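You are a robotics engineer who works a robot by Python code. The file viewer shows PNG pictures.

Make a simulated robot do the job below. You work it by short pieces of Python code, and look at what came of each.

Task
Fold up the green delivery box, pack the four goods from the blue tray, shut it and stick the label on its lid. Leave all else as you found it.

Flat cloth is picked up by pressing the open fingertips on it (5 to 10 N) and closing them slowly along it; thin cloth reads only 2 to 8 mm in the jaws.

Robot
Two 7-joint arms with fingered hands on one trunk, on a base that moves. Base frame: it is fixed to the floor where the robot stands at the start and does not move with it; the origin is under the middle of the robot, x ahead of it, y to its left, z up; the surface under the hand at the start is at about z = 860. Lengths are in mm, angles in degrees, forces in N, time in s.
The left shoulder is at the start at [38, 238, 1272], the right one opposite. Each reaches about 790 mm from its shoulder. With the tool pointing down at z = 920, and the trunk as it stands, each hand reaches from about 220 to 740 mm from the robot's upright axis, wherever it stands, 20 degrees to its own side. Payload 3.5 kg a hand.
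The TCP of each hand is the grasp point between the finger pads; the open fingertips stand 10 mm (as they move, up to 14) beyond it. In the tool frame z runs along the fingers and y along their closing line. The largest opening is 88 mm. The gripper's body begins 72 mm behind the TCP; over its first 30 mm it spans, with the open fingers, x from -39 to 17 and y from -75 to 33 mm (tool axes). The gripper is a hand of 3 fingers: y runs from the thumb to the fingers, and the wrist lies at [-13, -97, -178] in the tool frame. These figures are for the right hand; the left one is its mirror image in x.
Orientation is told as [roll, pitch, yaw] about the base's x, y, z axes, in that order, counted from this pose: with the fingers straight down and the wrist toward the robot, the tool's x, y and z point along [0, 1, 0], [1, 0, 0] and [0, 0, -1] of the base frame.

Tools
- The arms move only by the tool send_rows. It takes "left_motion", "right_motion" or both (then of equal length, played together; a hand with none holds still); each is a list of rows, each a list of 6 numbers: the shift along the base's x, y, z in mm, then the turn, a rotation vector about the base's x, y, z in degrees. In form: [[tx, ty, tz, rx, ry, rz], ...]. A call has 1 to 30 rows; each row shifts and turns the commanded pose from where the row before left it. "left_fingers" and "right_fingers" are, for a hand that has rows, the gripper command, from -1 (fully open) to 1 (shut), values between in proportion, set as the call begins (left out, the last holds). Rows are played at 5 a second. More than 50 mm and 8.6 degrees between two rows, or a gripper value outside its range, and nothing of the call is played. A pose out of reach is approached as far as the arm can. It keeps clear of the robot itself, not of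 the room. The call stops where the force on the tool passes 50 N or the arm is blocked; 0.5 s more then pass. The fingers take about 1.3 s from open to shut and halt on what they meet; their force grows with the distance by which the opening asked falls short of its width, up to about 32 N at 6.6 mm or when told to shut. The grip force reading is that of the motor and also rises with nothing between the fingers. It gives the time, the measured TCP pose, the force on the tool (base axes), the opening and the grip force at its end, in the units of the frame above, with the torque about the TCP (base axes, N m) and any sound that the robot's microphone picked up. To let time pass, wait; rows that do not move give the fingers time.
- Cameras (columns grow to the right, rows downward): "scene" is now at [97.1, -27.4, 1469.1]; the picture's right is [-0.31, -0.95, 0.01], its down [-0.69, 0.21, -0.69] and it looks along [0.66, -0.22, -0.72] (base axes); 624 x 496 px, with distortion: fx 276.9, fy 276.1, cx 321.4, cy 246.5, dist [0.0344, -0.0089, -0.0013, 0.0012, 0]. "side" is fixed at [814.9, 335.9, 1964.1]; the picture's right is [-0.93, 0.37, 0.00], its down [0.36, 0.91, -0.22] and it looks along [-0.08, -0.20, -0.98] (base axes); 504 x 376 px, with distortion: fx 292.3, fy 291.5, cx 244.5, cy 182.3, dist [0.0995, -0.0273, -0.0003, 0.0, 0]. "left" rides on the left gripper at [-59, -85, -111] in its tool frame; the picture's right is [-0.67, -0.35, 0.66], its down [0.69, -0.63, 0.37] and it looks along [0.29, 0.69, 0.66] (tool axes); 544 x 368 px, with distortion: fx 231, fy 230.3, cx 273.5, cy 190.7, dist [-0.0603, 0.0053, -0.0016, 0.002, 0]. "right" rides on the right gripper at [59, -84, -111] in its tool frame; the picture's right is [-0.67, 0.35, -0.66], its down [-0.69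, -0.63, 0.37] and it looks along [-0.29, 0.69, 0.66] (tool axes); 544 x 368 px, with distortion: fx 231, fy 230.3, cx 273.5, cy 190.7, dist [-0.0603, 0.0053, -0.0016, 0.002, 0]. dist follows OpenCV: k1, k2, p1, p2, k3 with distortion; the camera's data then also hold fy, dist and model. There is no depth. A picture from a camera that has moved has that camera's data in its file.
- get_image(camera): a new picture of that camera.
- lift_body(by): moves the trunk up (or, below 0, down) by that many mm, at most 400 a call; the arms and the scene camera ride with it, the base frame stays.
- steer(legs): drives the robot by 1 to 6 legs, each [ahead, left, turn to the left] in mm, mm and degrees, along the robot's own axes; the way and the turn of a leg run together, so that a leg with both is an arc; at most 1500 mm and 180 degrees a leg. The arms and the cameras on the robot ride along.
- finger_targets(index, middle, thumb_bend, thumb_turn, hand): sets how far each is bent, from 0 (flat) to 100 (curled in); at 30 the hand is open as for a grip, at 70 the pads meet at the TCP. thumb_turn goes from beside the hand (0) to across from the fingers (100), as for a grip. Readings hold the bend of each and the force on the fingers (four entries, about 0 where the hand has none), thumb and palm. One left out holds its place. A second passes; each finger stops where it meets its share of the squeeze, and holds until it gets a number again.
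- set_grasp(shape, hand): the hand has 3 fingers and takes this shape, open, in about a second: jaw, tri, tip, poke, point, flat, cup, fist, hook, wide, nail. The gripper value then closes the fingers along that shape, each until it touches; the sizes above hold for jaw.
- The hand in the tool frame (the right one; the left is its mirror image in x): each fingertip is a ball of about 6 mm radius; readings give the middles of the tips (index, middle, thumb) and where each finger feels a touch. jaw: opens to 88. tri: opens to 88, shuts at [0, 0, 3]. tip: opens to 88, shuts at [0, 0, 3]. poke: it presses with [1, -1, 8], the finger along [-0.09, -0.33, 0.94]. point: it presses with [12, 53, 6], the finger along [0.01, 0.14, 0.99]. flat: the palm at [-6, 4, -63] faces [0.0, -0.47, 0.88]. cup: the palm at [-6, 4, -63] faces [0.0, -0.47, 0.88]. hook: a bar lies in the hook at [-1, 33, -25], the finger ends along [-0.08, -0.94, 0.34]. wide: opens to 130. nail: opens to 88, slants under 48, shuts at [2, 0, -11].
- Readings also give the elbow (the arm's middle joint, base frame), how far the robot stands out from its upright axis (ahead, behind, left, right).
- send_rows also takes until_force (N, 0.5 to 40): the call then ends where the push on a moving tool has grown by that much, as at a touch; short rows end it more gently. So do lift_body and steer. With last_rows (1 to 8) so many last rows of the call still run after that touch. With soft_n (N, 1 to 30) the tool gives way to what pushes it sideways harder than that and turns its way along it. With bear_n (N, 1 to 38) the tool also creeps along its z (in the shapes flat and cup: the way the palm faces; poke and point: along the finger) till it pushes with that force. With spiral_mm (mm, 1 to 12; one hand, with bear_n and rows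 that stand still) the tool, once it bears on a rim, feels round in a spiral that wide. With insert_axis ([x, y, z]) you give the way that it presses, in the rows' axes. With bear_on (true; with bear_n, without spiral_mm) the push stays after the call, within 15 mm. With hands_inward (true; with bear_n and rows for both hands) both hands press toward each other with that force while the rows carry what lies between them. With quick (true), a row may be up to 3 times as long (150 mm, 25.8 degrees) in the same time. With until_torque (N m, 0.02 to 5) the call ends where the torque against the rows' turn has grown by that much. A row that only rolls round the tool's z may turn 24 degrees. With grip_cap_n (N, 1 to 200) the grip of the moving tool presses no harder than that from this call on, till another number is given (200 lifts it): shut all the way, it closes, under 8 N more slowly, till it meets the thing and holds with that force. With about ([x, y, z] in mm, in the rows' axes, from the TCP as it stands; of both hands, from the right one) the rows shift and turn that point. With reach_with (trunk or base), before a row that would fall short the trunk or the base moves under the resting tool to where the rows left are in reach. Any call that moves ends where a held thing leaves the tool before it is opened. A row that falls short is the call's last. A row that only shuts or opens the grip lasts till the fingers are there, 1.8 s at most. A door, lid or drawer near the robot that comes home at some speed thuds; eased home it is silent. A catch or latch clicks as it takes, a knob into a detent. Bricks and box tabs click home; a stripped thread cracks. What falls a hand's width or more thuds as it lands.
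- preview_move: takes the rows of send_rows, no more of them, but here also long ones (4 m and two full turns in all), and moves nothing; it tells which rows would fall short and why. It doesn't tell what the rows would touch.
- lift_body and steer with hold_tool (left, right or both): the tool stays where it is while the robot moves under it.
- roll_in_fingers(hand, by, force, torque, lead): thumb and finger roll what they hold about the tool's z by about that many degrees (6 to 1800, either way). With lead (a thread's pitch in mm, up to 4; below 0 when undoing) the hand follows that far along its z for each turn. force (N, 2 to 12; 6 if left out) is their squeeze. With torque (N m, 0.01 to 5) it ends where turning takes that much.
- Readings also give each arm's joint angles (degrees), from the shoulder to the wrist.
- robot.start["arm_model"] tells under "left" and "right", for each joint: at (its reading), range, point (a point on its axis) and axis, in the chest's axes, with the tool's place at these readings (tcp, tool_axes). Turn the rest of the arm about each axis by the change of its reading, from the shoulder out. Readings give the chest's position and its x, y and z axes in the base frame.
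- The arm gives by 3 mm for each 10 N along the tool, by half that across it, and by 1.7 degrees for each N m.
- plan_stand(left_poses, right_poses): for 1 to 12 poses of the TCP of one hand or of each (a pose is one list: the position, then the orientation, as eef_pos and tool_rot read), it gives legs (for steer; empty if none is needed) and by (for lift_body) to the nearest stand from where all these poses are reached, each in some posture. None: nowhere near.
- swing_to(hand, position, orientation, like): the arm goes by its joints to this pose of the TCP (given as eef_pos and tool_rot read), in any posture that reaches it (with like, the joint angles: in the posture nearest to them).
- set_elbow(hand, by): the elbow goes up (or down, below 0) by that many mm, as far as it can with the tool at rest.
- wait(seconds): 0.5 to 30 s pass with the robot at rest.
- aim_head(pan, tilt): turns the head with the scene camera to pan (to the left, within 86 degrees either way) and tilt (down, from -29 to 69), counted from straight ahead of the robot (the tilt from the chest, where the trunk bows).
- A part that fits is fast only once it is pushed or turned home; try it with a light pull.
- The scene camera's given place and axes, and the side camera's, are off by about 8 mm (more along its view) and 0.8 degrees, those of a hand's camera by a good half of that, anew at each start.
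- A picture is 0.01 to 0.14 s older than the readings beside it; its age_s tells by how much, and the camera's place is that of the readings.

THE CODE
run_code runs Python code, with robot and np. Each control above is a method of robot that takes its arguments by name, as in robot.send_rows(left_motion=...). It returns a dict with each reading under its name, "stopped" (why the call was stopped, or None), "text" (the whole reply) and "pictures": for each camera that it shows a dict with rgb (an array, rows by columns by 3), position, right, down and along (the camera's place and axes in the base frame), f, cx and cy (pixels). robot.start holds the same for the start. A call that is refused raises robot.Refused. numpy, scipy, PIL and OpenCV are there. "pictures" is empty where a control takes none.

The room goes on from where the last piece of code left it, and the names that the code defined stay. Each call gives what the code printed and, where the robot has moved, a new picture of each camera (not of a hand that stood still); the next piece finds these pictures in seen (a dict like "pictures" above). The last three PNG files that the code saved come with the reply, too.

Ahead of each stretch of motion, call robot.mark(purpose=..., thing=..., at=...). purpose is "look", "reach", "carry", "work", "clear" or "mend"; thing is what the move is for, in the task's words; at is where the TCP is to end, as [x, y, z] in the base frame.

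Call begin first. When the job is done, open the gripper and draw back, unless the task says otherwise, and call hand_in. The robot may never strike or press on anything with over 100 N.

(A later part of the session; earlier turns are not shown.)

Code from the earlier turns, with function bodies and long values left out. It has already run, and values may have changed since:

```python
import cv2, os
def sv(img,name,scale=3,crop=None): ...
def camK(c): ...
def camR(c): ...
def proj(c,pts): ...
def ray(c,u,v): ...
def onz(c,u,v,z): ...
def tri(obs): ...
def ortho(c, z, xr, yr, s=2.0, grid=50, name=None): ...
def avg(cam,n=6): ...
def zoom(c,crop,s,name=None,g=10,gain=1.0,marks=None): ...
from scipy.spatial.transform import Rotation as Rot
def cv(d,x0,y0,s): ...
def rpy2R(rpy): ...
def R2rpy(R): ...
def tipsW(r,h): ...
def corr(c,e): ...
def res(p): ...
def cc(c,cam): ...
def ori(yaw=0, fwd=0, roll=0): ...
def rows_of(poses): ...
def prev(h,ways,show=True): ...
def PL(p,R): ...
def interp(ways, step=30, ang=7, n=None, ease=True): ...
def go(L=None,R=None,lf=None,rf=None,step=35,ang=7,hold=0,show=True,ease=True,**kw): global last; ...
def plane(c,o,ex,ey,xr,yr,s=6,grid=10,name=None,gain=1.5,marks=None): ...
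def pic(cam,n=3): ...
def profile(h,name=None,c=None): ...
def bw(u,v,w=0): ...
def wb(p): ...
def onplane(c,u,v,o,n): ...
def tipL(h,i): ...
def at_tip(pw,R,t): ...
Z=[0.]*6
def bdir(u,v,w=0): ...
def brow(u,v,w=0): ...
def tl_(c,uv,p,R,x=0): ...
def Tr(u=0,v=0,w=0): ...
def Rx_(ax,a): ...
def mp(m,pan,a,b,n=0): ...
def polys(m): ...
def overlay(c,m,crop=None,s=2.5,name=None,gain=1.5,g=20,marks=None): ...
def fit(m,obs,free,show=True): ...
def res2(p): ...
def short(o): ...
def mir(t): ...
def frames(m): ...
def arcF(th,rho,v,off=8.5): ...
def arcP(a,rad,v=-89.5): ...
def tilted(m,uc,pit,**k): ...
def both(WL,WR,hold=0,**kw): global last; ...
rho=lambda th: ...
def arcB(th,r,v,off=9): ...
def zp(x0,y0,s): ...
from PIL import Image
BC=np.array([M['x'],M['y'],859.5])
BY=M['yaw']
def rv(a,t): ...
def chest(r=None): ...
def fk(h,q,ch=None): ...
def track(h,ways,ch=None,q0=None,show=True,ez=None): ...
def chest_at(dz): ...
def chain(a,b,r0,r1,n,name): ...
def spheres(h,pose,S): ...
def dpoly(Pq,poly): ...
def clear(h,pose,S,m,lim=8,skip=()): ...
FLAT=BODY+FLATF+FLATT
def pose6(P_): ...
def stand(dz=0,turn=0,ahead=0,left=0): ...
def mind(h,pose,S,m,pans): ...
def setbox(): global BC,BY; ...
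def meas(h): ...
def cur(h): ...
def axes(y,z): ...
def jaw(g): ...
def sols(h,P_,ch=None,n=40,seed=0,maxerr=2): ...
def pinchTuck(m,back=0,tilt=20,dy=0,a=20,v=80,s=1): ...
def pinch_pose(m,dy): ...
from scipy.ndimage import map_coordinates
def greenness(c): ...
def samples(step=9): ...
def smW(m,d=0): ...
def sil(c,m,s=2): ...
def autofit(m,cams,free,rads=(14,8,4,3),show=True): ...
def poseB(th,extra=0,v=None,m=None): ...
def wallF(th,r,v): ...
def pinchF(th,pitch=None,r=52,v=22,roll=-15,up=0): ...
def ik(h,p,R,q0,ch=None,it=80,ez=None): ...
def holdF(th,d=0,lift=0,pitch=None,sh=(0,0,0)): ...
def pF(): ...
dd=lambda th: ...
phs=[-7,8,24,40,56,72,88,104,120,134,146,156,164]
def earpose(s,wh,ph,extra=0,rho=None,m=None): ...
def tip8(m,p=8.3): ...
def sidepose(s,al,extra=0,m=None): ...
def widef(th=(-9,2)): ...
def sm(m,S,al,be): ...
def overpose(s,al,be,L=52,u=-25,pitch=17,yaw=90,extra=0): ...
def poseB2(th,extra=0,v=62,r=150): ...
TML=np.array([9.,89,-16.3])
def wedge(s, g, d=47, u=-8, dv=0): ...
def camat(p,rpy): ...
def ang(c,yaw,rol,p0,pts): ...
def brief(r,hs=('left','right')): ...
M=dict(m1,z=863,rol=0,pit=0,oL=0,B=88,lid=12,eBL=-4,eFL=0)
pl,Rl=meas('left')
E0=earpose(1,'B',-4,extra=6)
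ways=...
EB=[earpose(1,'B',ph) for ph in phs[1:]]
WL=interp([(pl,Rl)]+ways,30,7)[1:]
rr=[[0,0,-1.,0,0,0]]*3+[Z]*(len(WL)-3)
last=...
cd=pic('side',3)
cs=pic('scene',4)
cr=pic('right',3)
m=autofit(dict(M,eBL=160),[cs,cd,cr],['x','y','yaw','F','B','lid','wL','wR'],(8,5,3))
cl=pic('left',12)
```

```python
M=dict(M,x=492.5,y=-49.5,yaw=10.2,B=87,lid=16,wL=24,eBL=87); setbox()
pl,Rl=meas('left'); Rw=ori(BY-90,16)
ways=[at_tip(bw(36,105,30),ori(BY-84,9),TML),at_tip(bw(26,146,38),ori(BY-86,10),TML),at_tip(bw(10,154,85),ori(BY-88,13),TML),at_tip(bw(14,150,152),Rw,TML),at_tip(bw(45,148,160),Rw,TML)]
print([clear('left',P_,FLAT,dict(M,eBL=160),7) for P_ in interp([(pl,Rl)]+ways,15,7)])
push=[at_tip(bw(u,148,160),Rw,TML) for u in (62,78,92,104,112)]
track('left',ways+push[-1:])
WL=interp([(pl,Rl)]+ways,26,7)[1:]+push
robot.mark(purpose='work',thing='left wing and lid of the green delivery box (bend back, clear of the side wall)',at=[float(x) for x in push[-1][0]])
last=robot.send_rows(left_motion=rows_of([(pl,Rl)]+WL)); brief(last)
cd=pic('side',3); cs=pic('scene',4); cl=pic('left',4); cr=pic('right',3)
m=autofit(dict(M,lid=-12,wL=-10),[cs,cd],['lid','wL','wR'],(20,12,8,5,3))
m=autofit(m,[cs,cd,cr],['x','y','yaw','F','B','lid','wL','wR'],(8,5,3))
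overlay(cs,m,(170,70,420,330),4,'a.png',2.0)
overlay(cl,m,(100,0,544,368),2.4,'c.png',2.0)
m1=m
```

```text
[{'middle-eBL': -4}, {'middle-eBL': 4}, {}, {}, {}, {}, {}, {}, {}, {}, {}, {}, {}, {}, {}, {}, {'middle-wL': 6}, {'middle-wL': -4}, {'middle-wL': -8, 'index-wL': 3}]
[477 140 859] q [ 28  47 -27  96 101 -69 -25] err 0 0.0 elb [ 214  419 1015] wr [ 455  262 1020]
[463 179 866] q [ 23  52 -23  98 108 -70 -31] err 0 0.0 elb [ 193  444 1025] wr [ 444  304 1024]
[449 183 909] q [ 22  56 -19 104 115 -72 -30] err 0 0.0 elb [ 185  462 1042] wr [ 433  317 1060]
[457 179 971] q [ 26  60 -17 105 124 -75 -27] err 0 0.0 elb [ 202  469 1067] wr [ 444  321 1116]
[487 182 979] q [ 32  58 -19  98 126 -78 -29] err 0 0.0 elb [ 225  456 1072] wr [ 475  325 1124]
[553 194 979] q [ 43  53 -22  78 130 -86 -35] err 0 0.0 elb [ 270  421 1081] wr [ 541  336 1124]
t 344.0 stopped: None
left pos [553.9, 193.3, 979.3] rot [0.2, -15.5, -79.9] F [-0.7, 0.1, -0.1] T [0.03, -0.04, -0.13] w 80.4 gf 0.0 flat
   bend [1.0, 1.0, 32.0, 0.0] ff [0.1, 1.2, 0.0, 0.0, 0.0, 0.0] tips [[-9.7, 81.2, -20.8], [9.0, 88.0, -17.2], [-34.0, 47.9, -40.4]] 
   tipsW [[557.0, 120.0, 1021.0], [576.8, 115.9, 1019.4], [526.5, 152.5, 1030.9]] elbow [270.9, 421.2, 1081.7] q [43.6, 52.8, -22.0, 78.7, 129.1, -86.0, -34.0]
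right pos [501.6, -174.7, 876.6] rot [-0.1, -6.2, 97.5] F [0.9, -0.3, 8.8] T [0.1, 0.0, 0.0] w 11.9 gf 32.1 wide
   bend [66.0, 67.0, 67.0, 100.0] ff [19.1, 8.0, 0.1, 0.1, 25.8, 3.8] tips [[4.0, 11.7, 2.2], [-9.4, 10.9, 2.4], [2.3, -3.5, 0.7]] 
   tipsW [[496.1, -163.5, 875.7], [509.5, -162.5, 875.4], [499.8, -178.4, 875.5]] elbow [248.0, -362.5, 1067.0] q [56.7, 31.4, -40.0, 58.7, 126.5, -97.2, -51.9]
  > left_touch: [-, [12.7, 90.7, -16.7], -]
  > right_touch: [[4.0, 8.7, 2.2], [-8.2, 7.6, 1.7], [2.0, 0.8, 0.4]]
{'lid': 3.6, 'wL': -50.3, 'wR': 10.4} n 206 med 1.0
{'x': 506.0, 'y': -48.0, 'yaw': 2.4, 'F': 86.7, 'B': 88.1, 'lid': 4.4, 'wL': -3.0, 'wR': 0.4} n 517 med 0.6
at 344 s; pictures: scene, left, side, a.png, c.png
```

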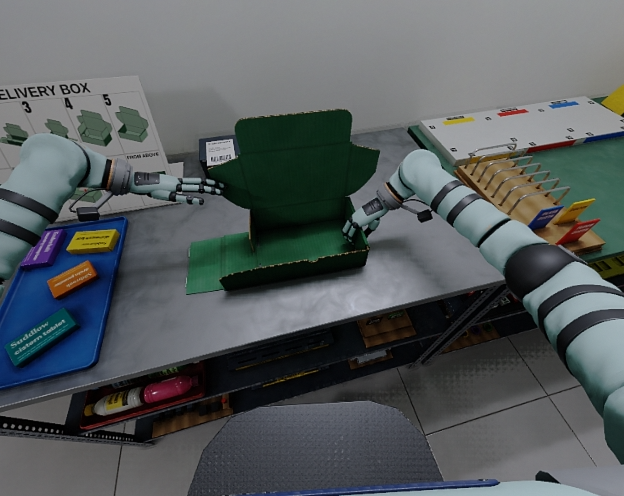

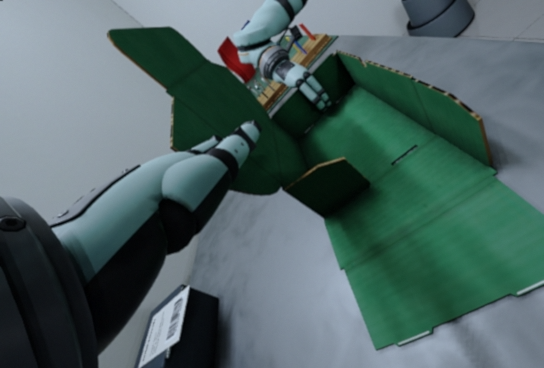

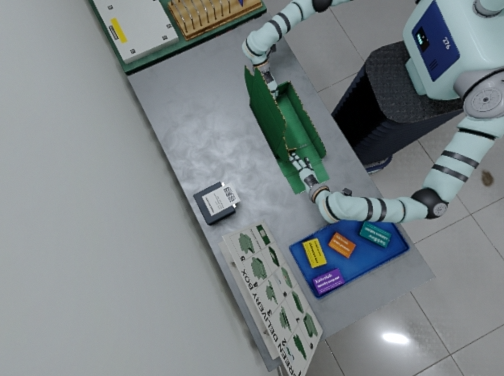

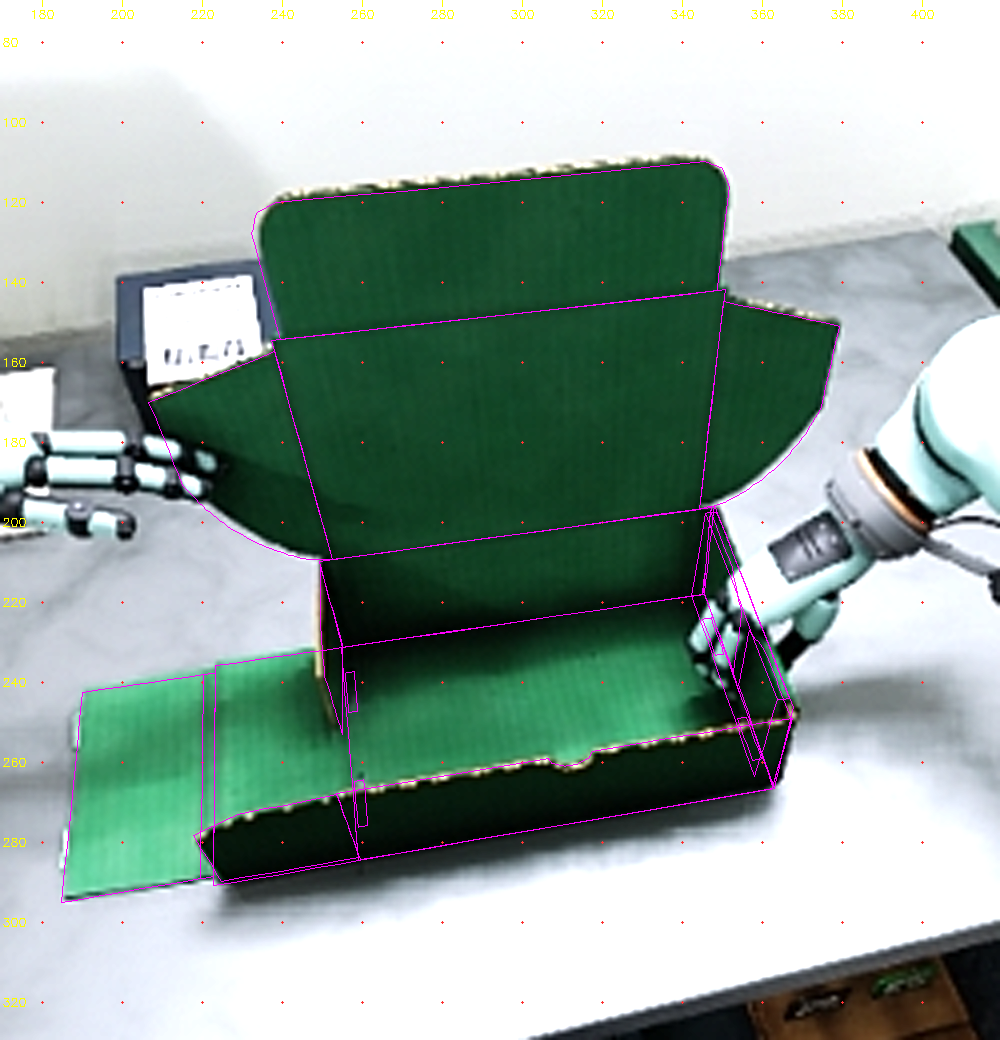

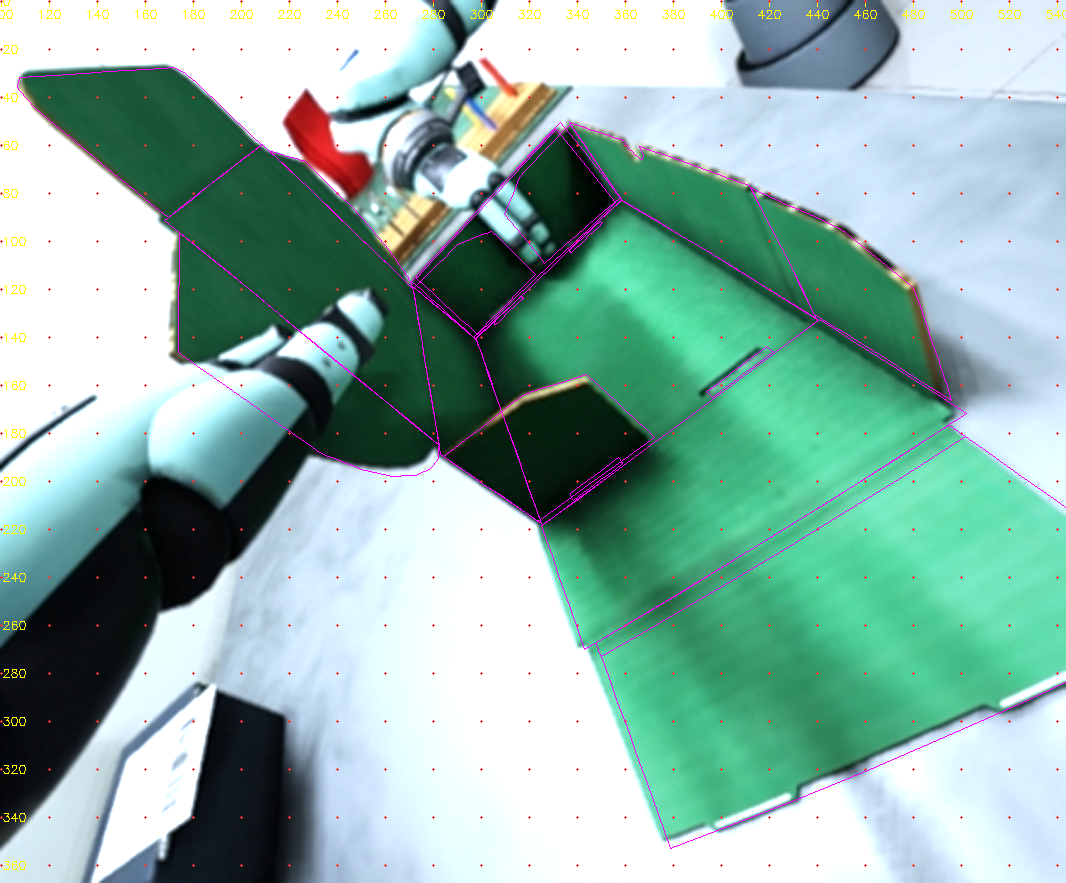

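```python
cl=pic('left',10)
zoom(cl,(365,305,455,365),12,'a.png',10,1.6)
zoom(cl,(290,80,370,150),12,'b.png',10,4.5)
M=dict(m1); setbox()
for nm,q in dict(corner=(376.5,349),edge1=(395,342),tabout0=(397,346),tabout1=(432,333),edge2=(432,327.5),edge3=(470,311),sp0=(341,268),hinge=(325,218)).items(): print(nm,np.round(wb(onz(cl,q[0],q[1],862.2)),1))
```

```text
corner [ 75.2 275.4   2.7]
edge1 [ 58.9 275.5   2.7]
tabout0 [ 58.7 278.5   2.7]
tabout1 [ 31.1 279.    2.7]
edge2 [ 29.3 275.8   2.7]
edge3 [  1.9 275.6   2.7]
sp0 [ 81.9 195.3   2.7]
hinge [ 80.4 119.    2.7]
at 344 s; pictures: a.png, b.png
```

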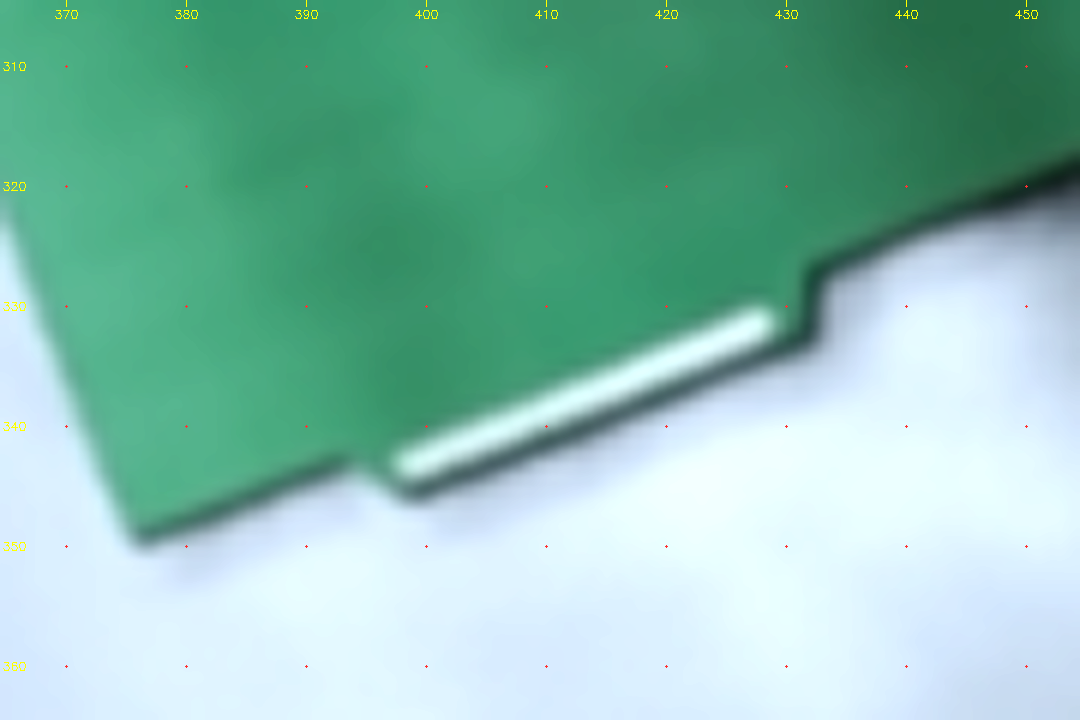

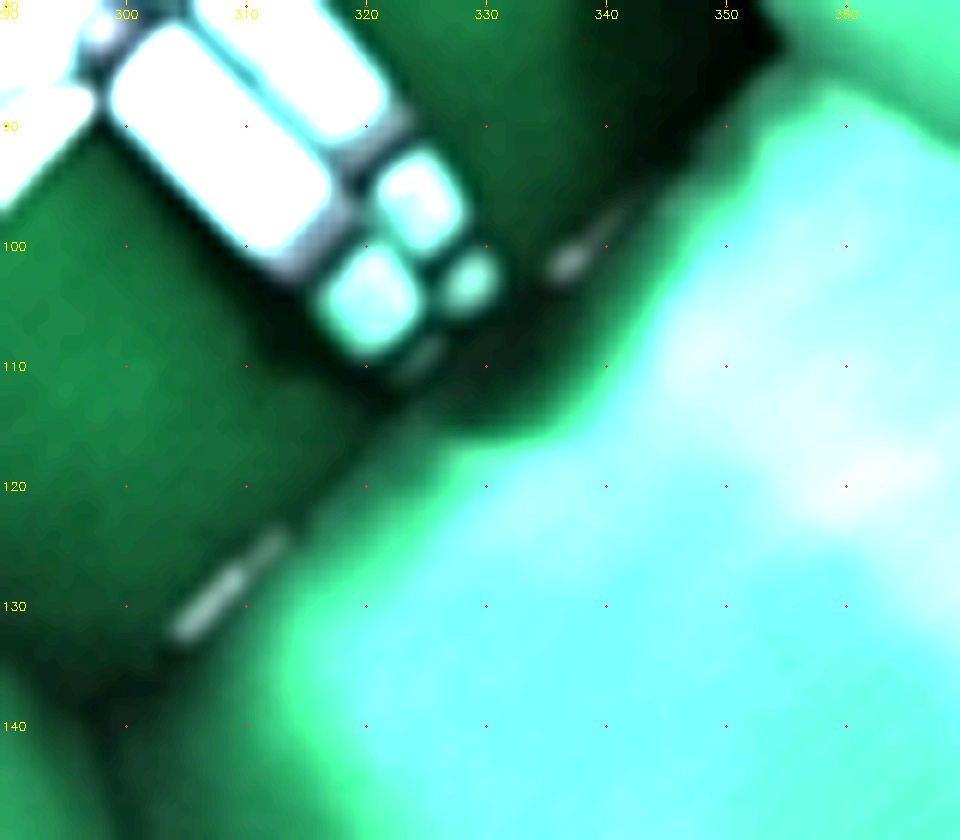

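```python
robot.mark(purpose='work',thing='top of the right side wall of the green delivery box',at=[502.,-174.,873.])
last=robot.send_rows(right_motion=[[0,0,0,0,0,-1.2]]*3+[Z]*6,grip_cap_n=8,bear_n=32,bear_on=True); brief(last,('right',))
cl=pic('left',10); cr=pic('right',4)
zoom(cl,(290,80,370,150),12,'b.png',10,4.5)
zoom(cr,(220,50,340,170),9,'c.png',10,2.2)
```

```text
t 346.3 stopped: None
right pos [501.4, -173.3, 873.8] rot [-0.6, -6.7, 93.9] F [-1.0, -3.7, 30.7] T [0.33, 0.13, 0.0] w 12.4 gf 7.9 wide
   bend [65.0, 65.0, 65.0, 100.0] ff [3.6, 1.4, 0.0, 0.0, 5.3, 26.7] tips [[4.7, 12.1, 2.9], [-8.2, 12.8, 2.8], [0.9, -6.1, 1.8]] 
   tipsW [[495.9, -161.3, 872.3], [508.7, -159.7, 872.6], [500.9, -179.2, 871.3]] elbow [242.1, -365.9, 1061.4] q [55.2, 31.7, -39.3, 60.0, 124.2, -93.5, -50.9]
  > left_mean force: [-0.54, -0.23, 0.04]
  > left_touch: [-, [13.9, 88.8, -14.4], -]
  > right_mean force: [-1.01, -3.61, 29.79]
  > right_still pressing with: 32
  > right_touch: [[4.9, 7.7, 2.2], [-8.8, 8.1, 2.3], [0.7, -0.2, 1.9]]
at 346 s; pictures: scene, right, side, b.png, c.png
```

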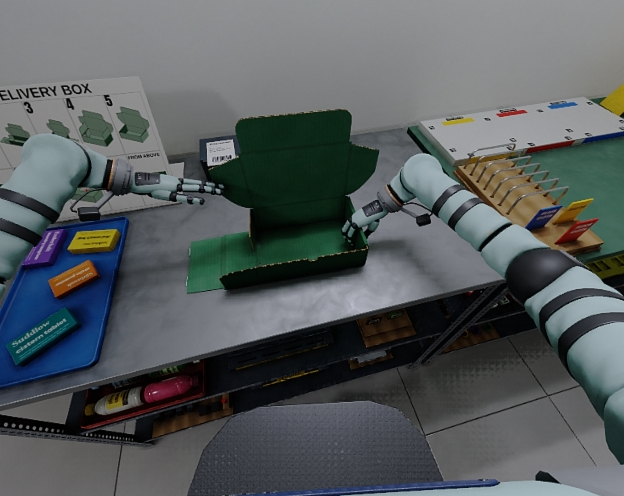

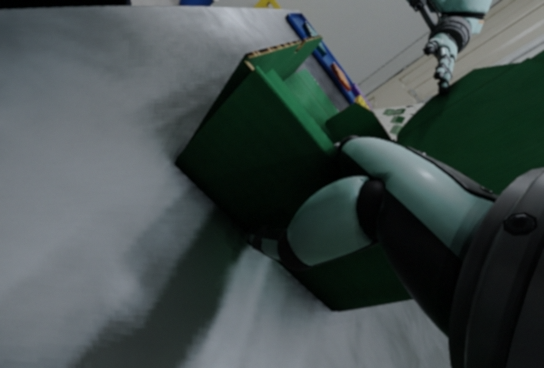

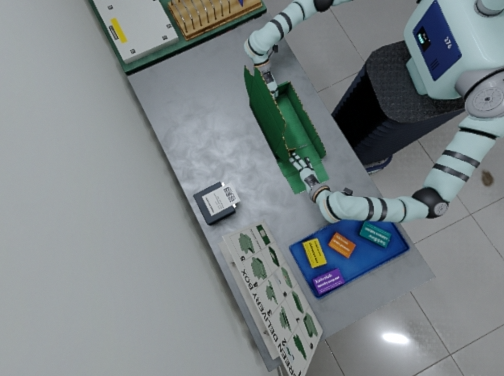

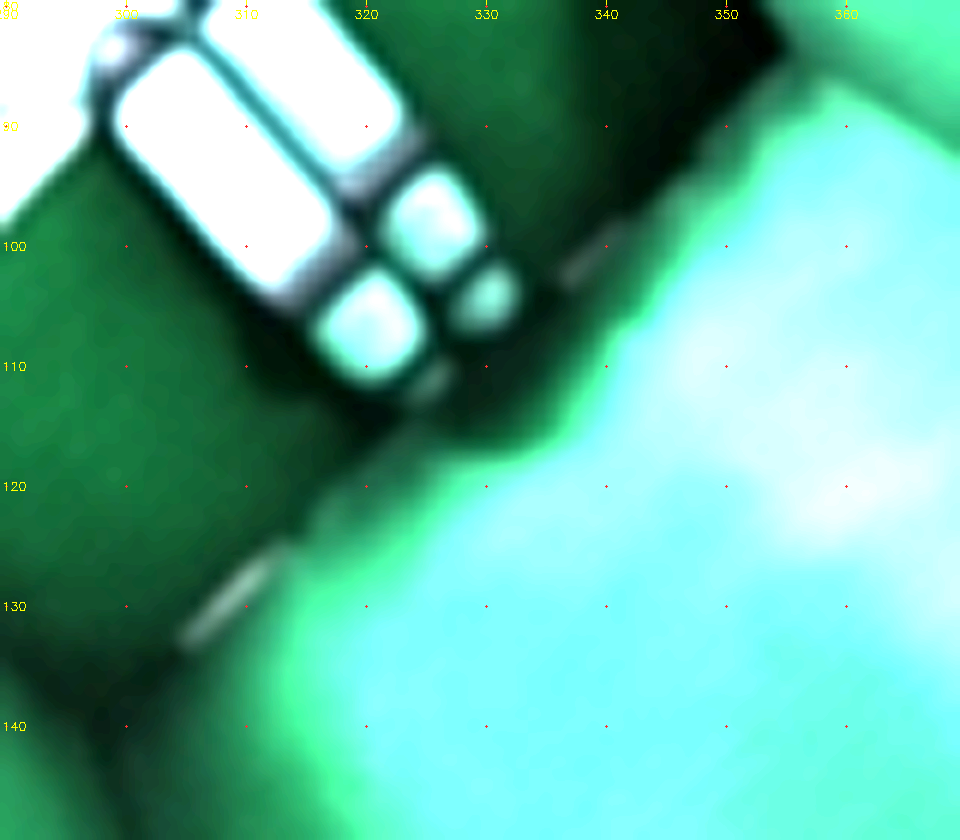

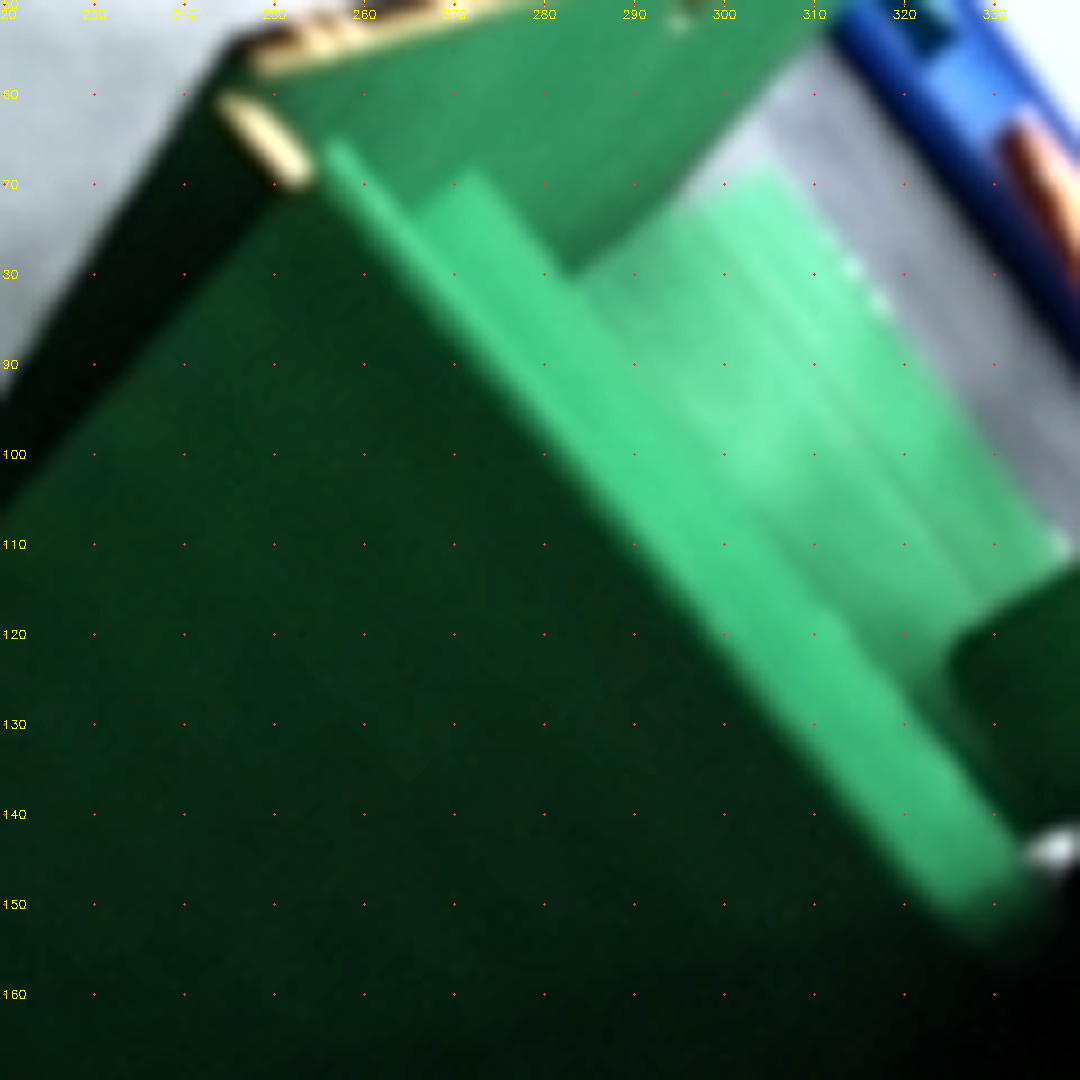

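```python
pl,Rl=meas('left'); t0=wb(pl+Rl@TML); print(t0)
Rw=ori(BY-86,16)
push=[at_tip(bw(u,150,160),Rw,TML) for u in (92,104,114,121)]
robot.mark(purpose='work',thing='left wing and lid of the green delivery box (bend back, clear of the side wall)',at=[float(x) for x in push[-1][0]])
last=robot.send_rows(left_motion=rows_of([(pl,Rl)]+push)); brief(last)
cd=pic('side',3); cs=pic('scene',4); cl=pic('left',4); cr=pic('right',3)
m=autofit(dict(M,lid=-12,wL=-15),[cs,cd,cr],['lid','wL','wR'],(12,8,5,3))
m=autofit(m,[cs,cd,cr,cl],['x','y','yaw','F','B','lid','wL','wR'],(6,4,3))
overlay(cs,m,(170,70,420,330),4,'a.png',2.0)
m1=m
for q in ((377,96.5),(336,135),(381,99),(339,138)): pass
```

```text
[ 77.2 159.3 159.7]
t 347.6 stopped: None
left pos [601.6, 185.4, 980.4] rot [0.1, -16.2, -84.0] F [-2.7, 0.1, -0.6] T [-0.02, -0.09, -0.14] w 80.4 gf 0.0 flat
   bend [1.0, 0.0, 32.0, 0.0] ff [0.0, 1.5, 0.0, 0.1, 0.0, 0.0] tips [[-9.7, 81.2, -20.8], [7.5, 91.6, -19.1], [-34.0, 47.9, -40.4]] 
   tipsW [[599.5, 112.6, 1023.0], [617.7, 104.0, 1024.3], [571.3, 147.3, 1032.5]] elbow [316.7, 369.5, 1101.5] q [56.0, 44.8, -24.6, 55.1, 133.3, -96.1, -42.9]
right pos [501.4, -173.3, 873.8] rot [-0.6, -6.7, 93.9] F [0.2, -3.1, 30.5] T [0.35, 0.15, 0.06] w 12.3 gf 7.4 wide
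   bend [65.0, 65.0, 66.0, 100.0] ff [3.6, 1.3, 0.0, 0.1, 5.3, 26.7] tips [[4.7, 12.1, 2.9], [-8.2, 12.8, 2.8], [0.9, -6.1, 1.8]] 
   tipsW [[495.9, -161.3, 872.3], [508.7, -159.7, 872.6], [500.9, -179.2, 871.3]] elbow [245.2, -363.9, 1058.2] q [55.2, 31.8, -39.3, 60.1, 124.2, -93.4, -50.9]
  > left_touch: [-, [11.6, 94.7, -17.6], -]
  > right_still pressing with: 32
  > right_touch: [[5.7, 8.3, 2.0], [-9.2, 8.0, 1.7], [0.3, -0.9, 2.6]]
{'lid': -15.1, 'wL': -19.7, 'wR': -3.7} n 531 med 0.87
{'x': 507.3, 'y': -49.6, 'yaw': 1.8, 'F': 87.7, 'B': 79.9, 'lid': -3.3, 'wL': -11.6, 'wR': -0.7} n 835 med 0.62
at 348 s; pictures: scene, left, side, a.png
```

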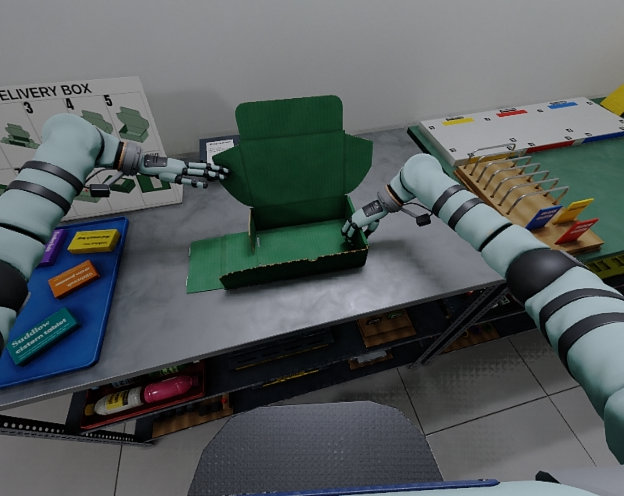

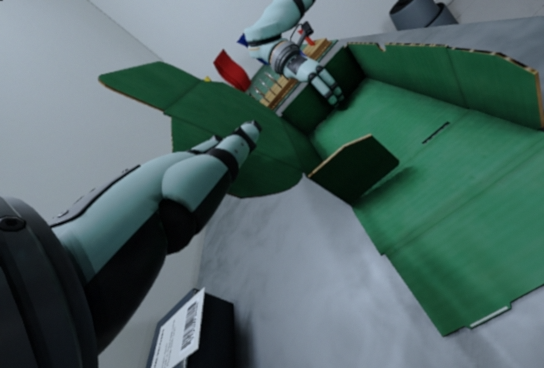

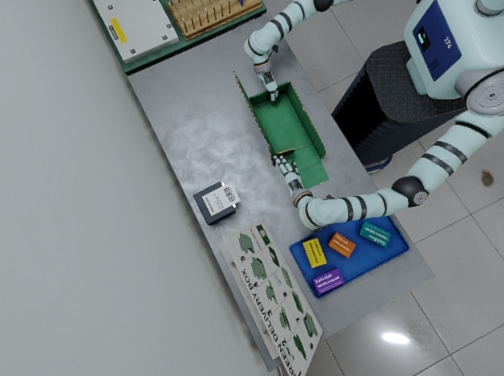

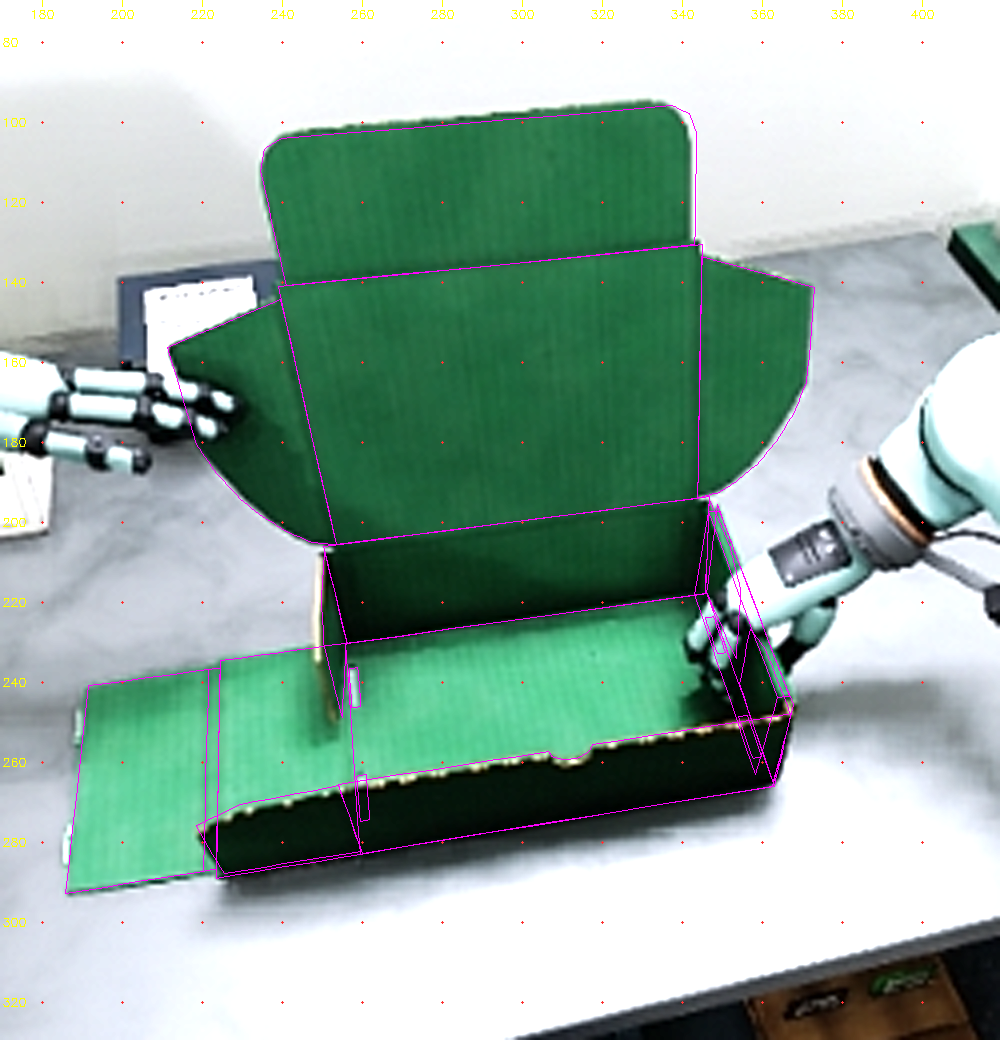

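```python
M=dict(m1,F=87,B=82,lid=8,wL=8,eFL=0,eBL=86); setbox()
pl,Rl=meas('left')
E0=earpose(1,'F',0,extra=7)
ways=[at_tip(bw(85,152,160),ori(BY-86,16),TML),at_tip(bw(40,160,155),ori(BY-84,15),TML),at_tip(bw(-70,180,122),ori(BY-79,11),TML),at_tip(bw(-116,180,88),ori(BY-76,8),TML),E0]
print([clear('left',P_,FLAT,M,9) for P_ in interp([(pl,Rl)]+ways,15,7)])
EF=[earpose(1,'F',ph) for ph in [10]+list(phs[2:])]
print([clear('left',P_,FLAT,dict(M,eFL=ph),5) for P_,ph in zip(EF,phs[1:])])
track('left',ways+EF[::3]+EF[-1:])
print(short(prev('left',ways+EF,False)))
```

```text
[{'index-wL': 4}, {'index-wL': -8}, {'middle-wL': 0, 'index-wL': 1}, {'middle-wL': -7}, {'middle-wL': 4}, {}, {}, {}, {}, {}, {}, {}, {}, {}, {}, {}, {}, {}, {}, {}, {}, {}, {}, {}, {'middle-eFL': 7}]
[{'middle-eFL': -2}, {'middle-eFL': 0}, {'middle-eFL': 0}, {'middle-eFL': 0}, {'middle-eFL': 0}, {'middle-eFL': 0}, {'middle-eFL': 0}, {'index-eFL': 3, 'middle-eFL': 0}, {'middle-eFL': 1, 'index-eFL': 0}, {'middle-eFL': 4, 'index-eFL': 0}, {'index-eFL': 0}, {'index-eFL': 0}]
[570 185 979] q [ 50  48 -24  67 133 -93 -39] err 0 0.0 elb [ 291  394 1088] wr [ 569  328 1124]
[522 191 976] q [ 40  55 -22  85 130 -86 -33] err 0 0.0 elb [ 251  434 1077] wr [ 516  331 1122]
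[404 208 949] q [ 15  66 -13 115 119 -71 -25] err 0 0.0 elb [ 151  498 1079] wr [ 388  337 1105]
[354 207 919] q [  4  68 -12 125 107 -64 -20] err 0 0.0 elb [ 112  510 1079] wr [ 333  326 1082]
[372 201 876] q [  7  61 -18 118 103 -64 -24] err 0 0.0 elb [ 120  491 1047] wr [ 351  321 1038]
[391 204 876] q [ 11  61 -19 113 107 -67 -27] err 0 0.0 elb [ 136  486 1047] wr [ 373  325 1039]
[447 194 879] q [ 25  56 -24  98 117 -77 -36] err 0 0.0 elb [ 195  455 1043] wr [ 447  315 1041]
[488 149 880] q [ 41  46 -32  80 125 -90 -45] err 0 0.0 elb [ 262  397 1045] wr [ 518  267 1042]
[490 106 879] q [ 47  39 -36  73 128 -97 -48] err 0 0.0 elb [ 290  357 1048] wr [ 541  216 1042]
[483  93 878] q [ 48  38 -37  73 129 -99 -49] err 0 0.0 elb [ 294  348 1047] wr [ 540  200 1041]
every row is in reach
at 348 s; pictures: scene, side
```

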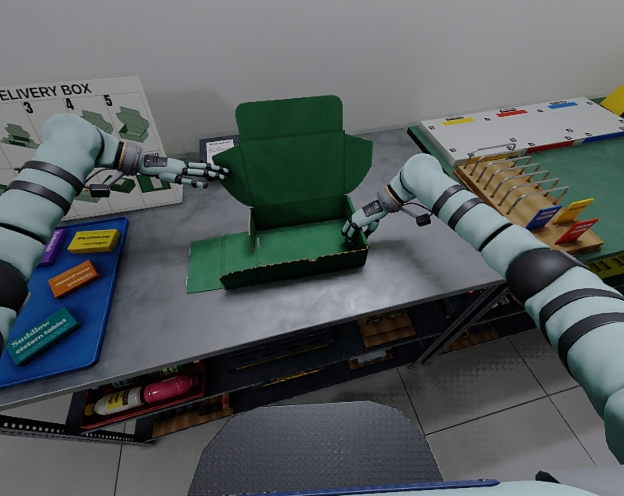

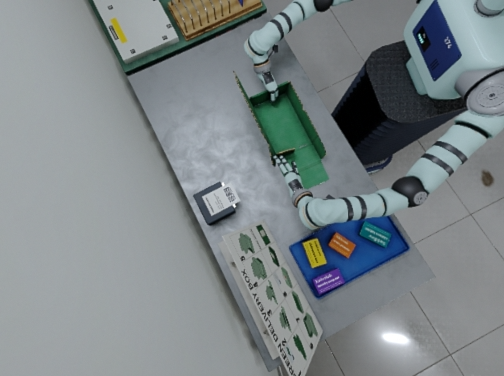

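```python
WL=interp([(pl,Rl)]+ways,30,7)[1:]
robot.mark(purpose='reach',thing='front left ear of the green delivery box',at=[float(x) for x in E0[0]])
last=robot.send_rows(left_motion=rows_of([(pl,Rl)]+WL)); brief(last,())
robot.mark(purpose='work',thing='front left ear of the green delivery box',at=[float(x) for x in EF[-1][0]])
if not last['stopped']:
    last=robot.send_rows(left_motion=rows_of([E0]+EF)); brief(last)
cd=pic('side',3); cs=pic('scene',4); cl=pic('left',8); cr=pic('right',3)
m=autofit(dict(M,eFL=160),[cs,cd,cr],['x','y','yaw','F','B','lid','wL','wR'],(8,5,3))
overlay(cs,m,(170,80,420,330),4.2,'a.png',2.0)
overlay(cl,m,(100,0,544,368),2.4,'c.png',2.0)
m1=m
```

```text
t 351.1 stopped: None
  > right_still pressing with: 32
  > right_touch: [[5.0, 8.0, 1.6], [-9.3, 7.4, 1.2], [0.9, -1.2, 1.6]]
t 354.0 stopped: None
left pos [487.9, 93.3, 876.4] rot [-0.1, -8.2, -111.8] F [0.5, 0.1, 0.1] T [-0.02, 0.03, 0.0] w 0.2 gf 0.0 flat
   bend [0.0, 0.0, 32.0, 0.0] ff [0.6, 0.1, 0.0, 0.0, 0.0, 0.0] tips [[-9.3, 80.5, -20.3], [9.6, 89.2, -16.0], [-34.0, 47.9, -40.4]] 
   tipsW [[450.8, 25.5, 908.0], [464.9, 9.9, 904.9], [440.9, 67.2, 923.3]] elbow [299.0, 348.4, 1043.6] q [48.3, 37.7, -36.6, 72.3, 128.3, -98.9, -48.4]
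right pos [501.4, -173.1, 873.4] rot [-0.6, -6.8, 93.9] F [-0.5, -3.1, 29.9] T [0.28, 0.14, 0.02] w 12.3 gf 7.9 wide
   bend [65.0, 65.0, 66.0, 100.0] ff [3.3, 1.2, 0.1, 0.0, 5.1, 27.4] tips [[4.7, 12.1, 2.9], [-8.2, 12.8, 2.8], [0.9, -6.1, 1.8]] 
   tipsW [[495.9, -161.1, 871.9], [508.7, -159.5, 872.2], [500.9, -179.0, 870.9]] elbow [242.3, -364.5, 1060.7] q [55.2, 31.8, -39.4, 60.3, 124.0, -93.4, -50.7]
  > left_touch: [[-13.1, 88.2, -21.0], -, -]
  > right_still pressing with: 32
  > right_touch: [[4.7, 7.7, 2.0], [-9.4, 7.5, 0.6], [0.9, 0.1, 1.6]]
{'x': 506.5, 'y': -49.1, 'yaw': 1.8, 'F': 88.5, 'B': 79.3, 'lid': 3.9, 'wL': 4.0, 'wR': -1.6} n 578 med 0.48
at 354 s; pictures: scene, left, side, a.png, c.png
```

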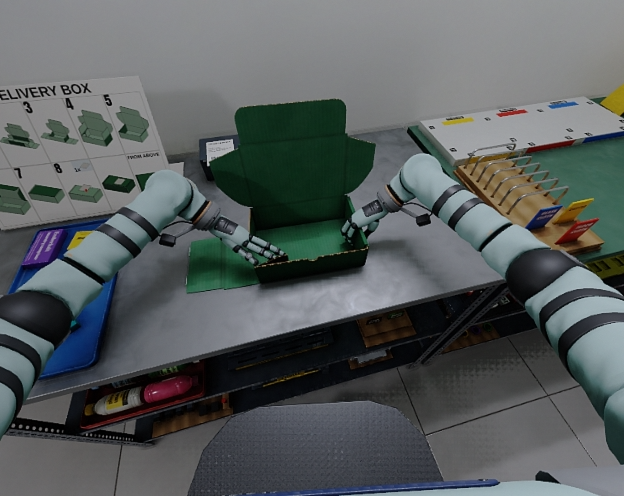

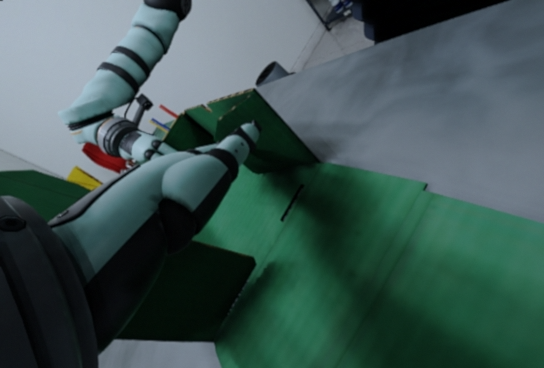

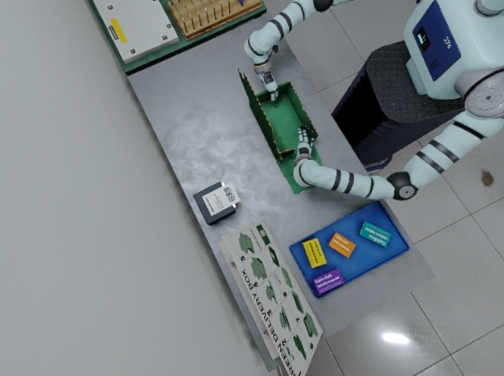

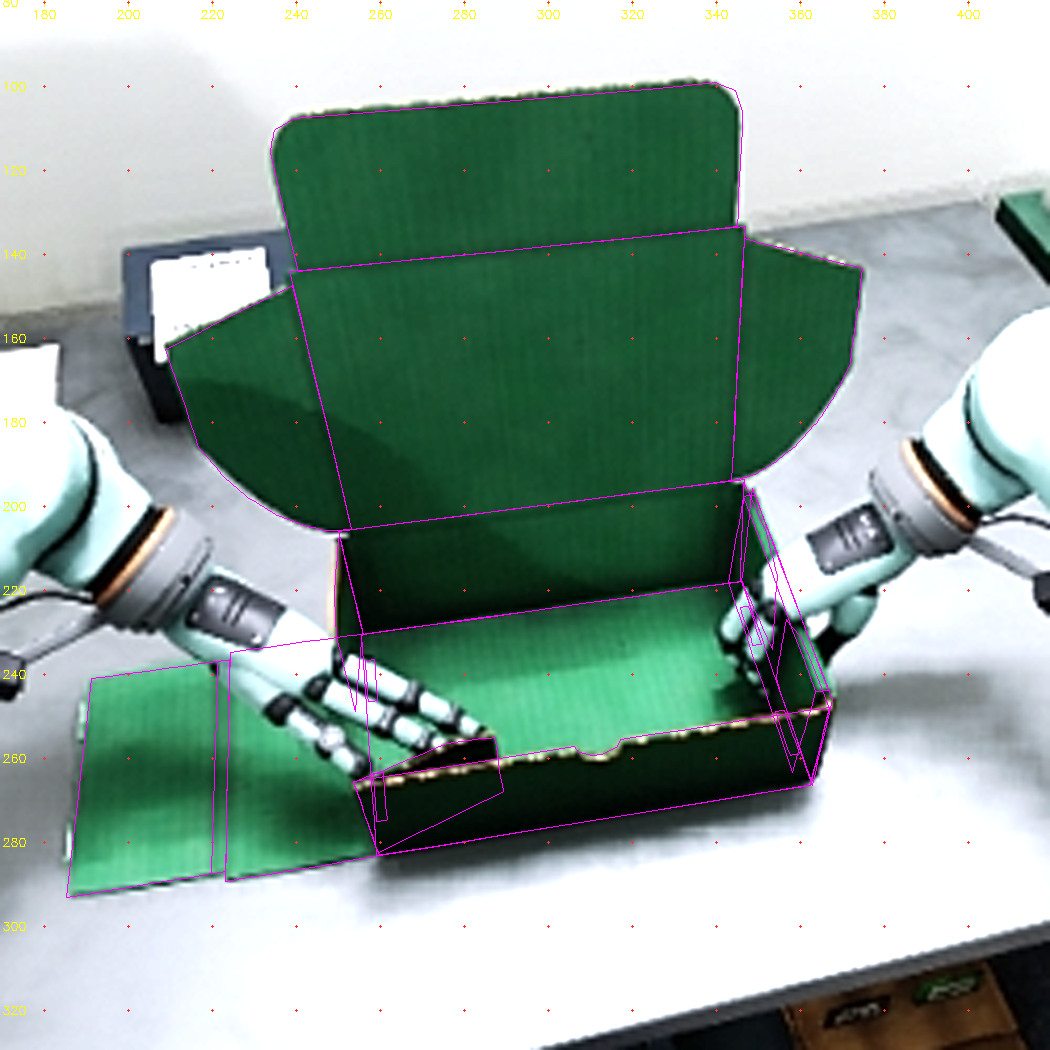

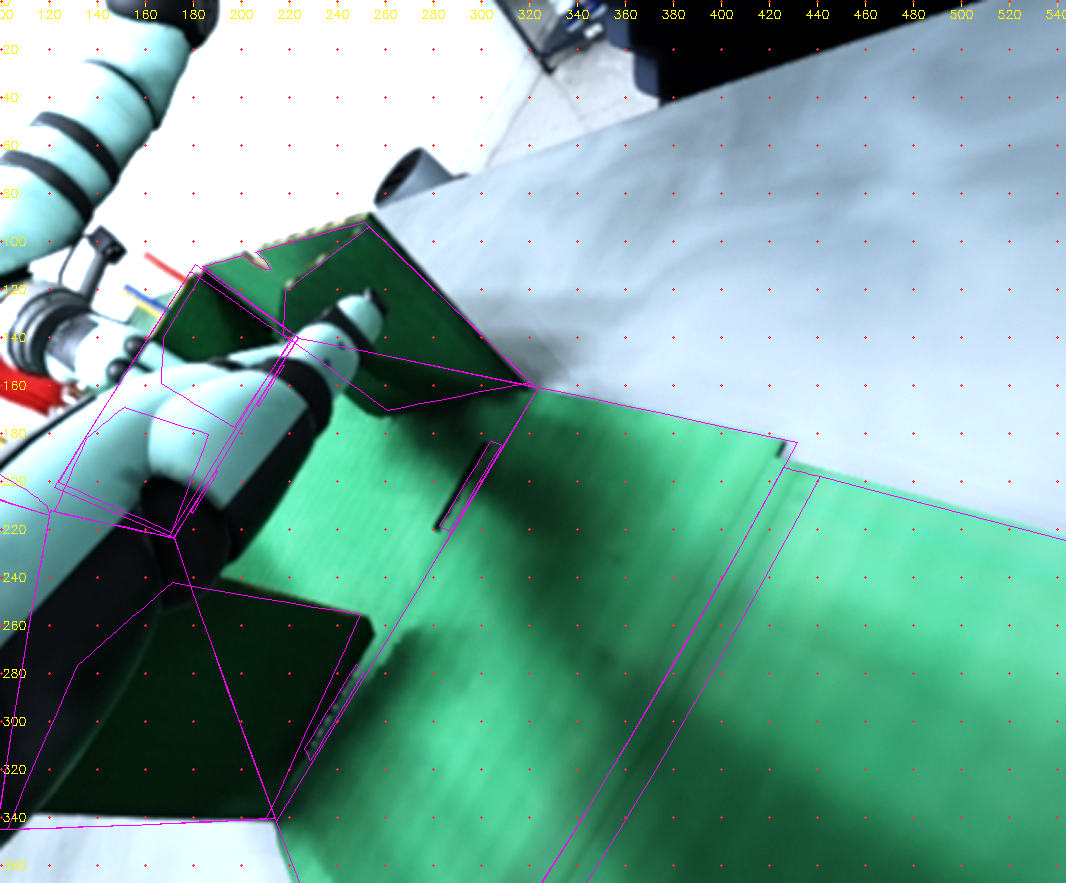

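```python
cs=pic('scene',10); cr=pic('right',8); cl=pic('left',8)
zoom(cs,(330,185,380,255),14,'a.png',10,3.0)
zoom(cr,(220,30,440,340),3.3,'b.png',20,3.0)
M=dict(m1); setbox()
# orthographic view of the flat left wall
U=np.arange(-95,40,.15); V=np.arange(105,225,.15); g=np.array([[u,v] for v in V[::-1] for u in U])
W=BC+np.c_[g,np.full(len(g),2.7)]@Rot.from_euler('z',BY,degrees=True).as_matrix().T
uv=proj(cl,W); im=np.stack([map_coordinates(cl['rgb'][...,k].astype(float),[uv[:,1],uv[:,0]],order=3,mode='nearest') for k in range(3)],-1).reshape(len(V),len(U),3)
im=np.clip(im*2,0,255).astype(np.uint8).copy()
for v in range(110,225,10): cv2.putText(im,str(v),(2,int((V[-1]-v)/.15)+4),0,.4,(255,255,0),1); cv2.line(im,(30,int((V[-1]-v)/.15)),(45,int((V[-1]-v)/.15)),(255,0,0),1)
Image.fromarray(im).save('c.png')
prof=im[:,int((-68+95)/.15):int((-40+95)/.15),1].mean(1)[::-1]
print([(round(v,1),int(p)) for v,p in zip(V[::5],prof[::5]) if 190<v<210])
prof=im[:,int((-55+95)/.15):int((-35+95)/.15),1].mean(1)[::-1]
print([(round(v,1),int(p)) for v,p in zip(V[::4],prof[::4]) if 108<v<126])
```

```text
[(np.float64(190.5), 185), (np.float64(191.3), 182), (np.float64(192.0), 180), (np.float64(192.8), 179), (np.float64(193.5), 177), (np.float64(194.3), 174), (np.float64(195.0), 169), (np.float64(195.8), 171), (np.float64(196.5), 178), (np.float64(197.3), 182), (np.float64(198.0), 184), (np.float64(198.8), 186), (np.float64(199.5), 187), (np.float64(200.3), 186), (np.float64(201.0), 179), (np.float64(201.8), 171), (np.float64(202.5), 173), (np.float64(203.3), 179), (np.float64(204.0), 182), (np.float64(204.8), 186), (np.float64(205.5), 192), (np.float64(206.3), 199), (np.float64(207.0), 205), (np.float64(207.8), 208), (np.float64(208.5), 211), (np.float64(209.3), 213)]
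[(np.float64(108.0), 78), (np.float64(108.6), 71), (np.float64(109.2), 61), (np.float64(109.8), 45), (np.float64(110.4), 29), (np.float64(111.0), 15), (np.float64(111.6), 8), (np.float64(112.2), 10), (np.float64(112.8), 19), (np.float64(113.4), 33), (np.float64(114.0), 45), (np.float64(114.6), 55), (np.float64(115.2), 61), (np.float64(115.8), 64), (np.float64(116.4), 64), (np.float64(117.0), 63), (np.float64(117.6), 60), (np.float64(118.2), 58), (np.float64(118.8), 56), (np.float64(119.4), 57), (np.float64(120.0), 58), (np.float64(120.6), 60), (np.float64(121.2), 61), (np.float64(121.8), 62), (np.float64(122.4), 63), (np.float64(123.0), 64), (np.float64(123.6), 65), (np.float64(124.2), 67), (np.float64(124.8), 68), (np.float64(125.4), 69)]
at 354 s; pictures: a.png, b.png, c.png
```

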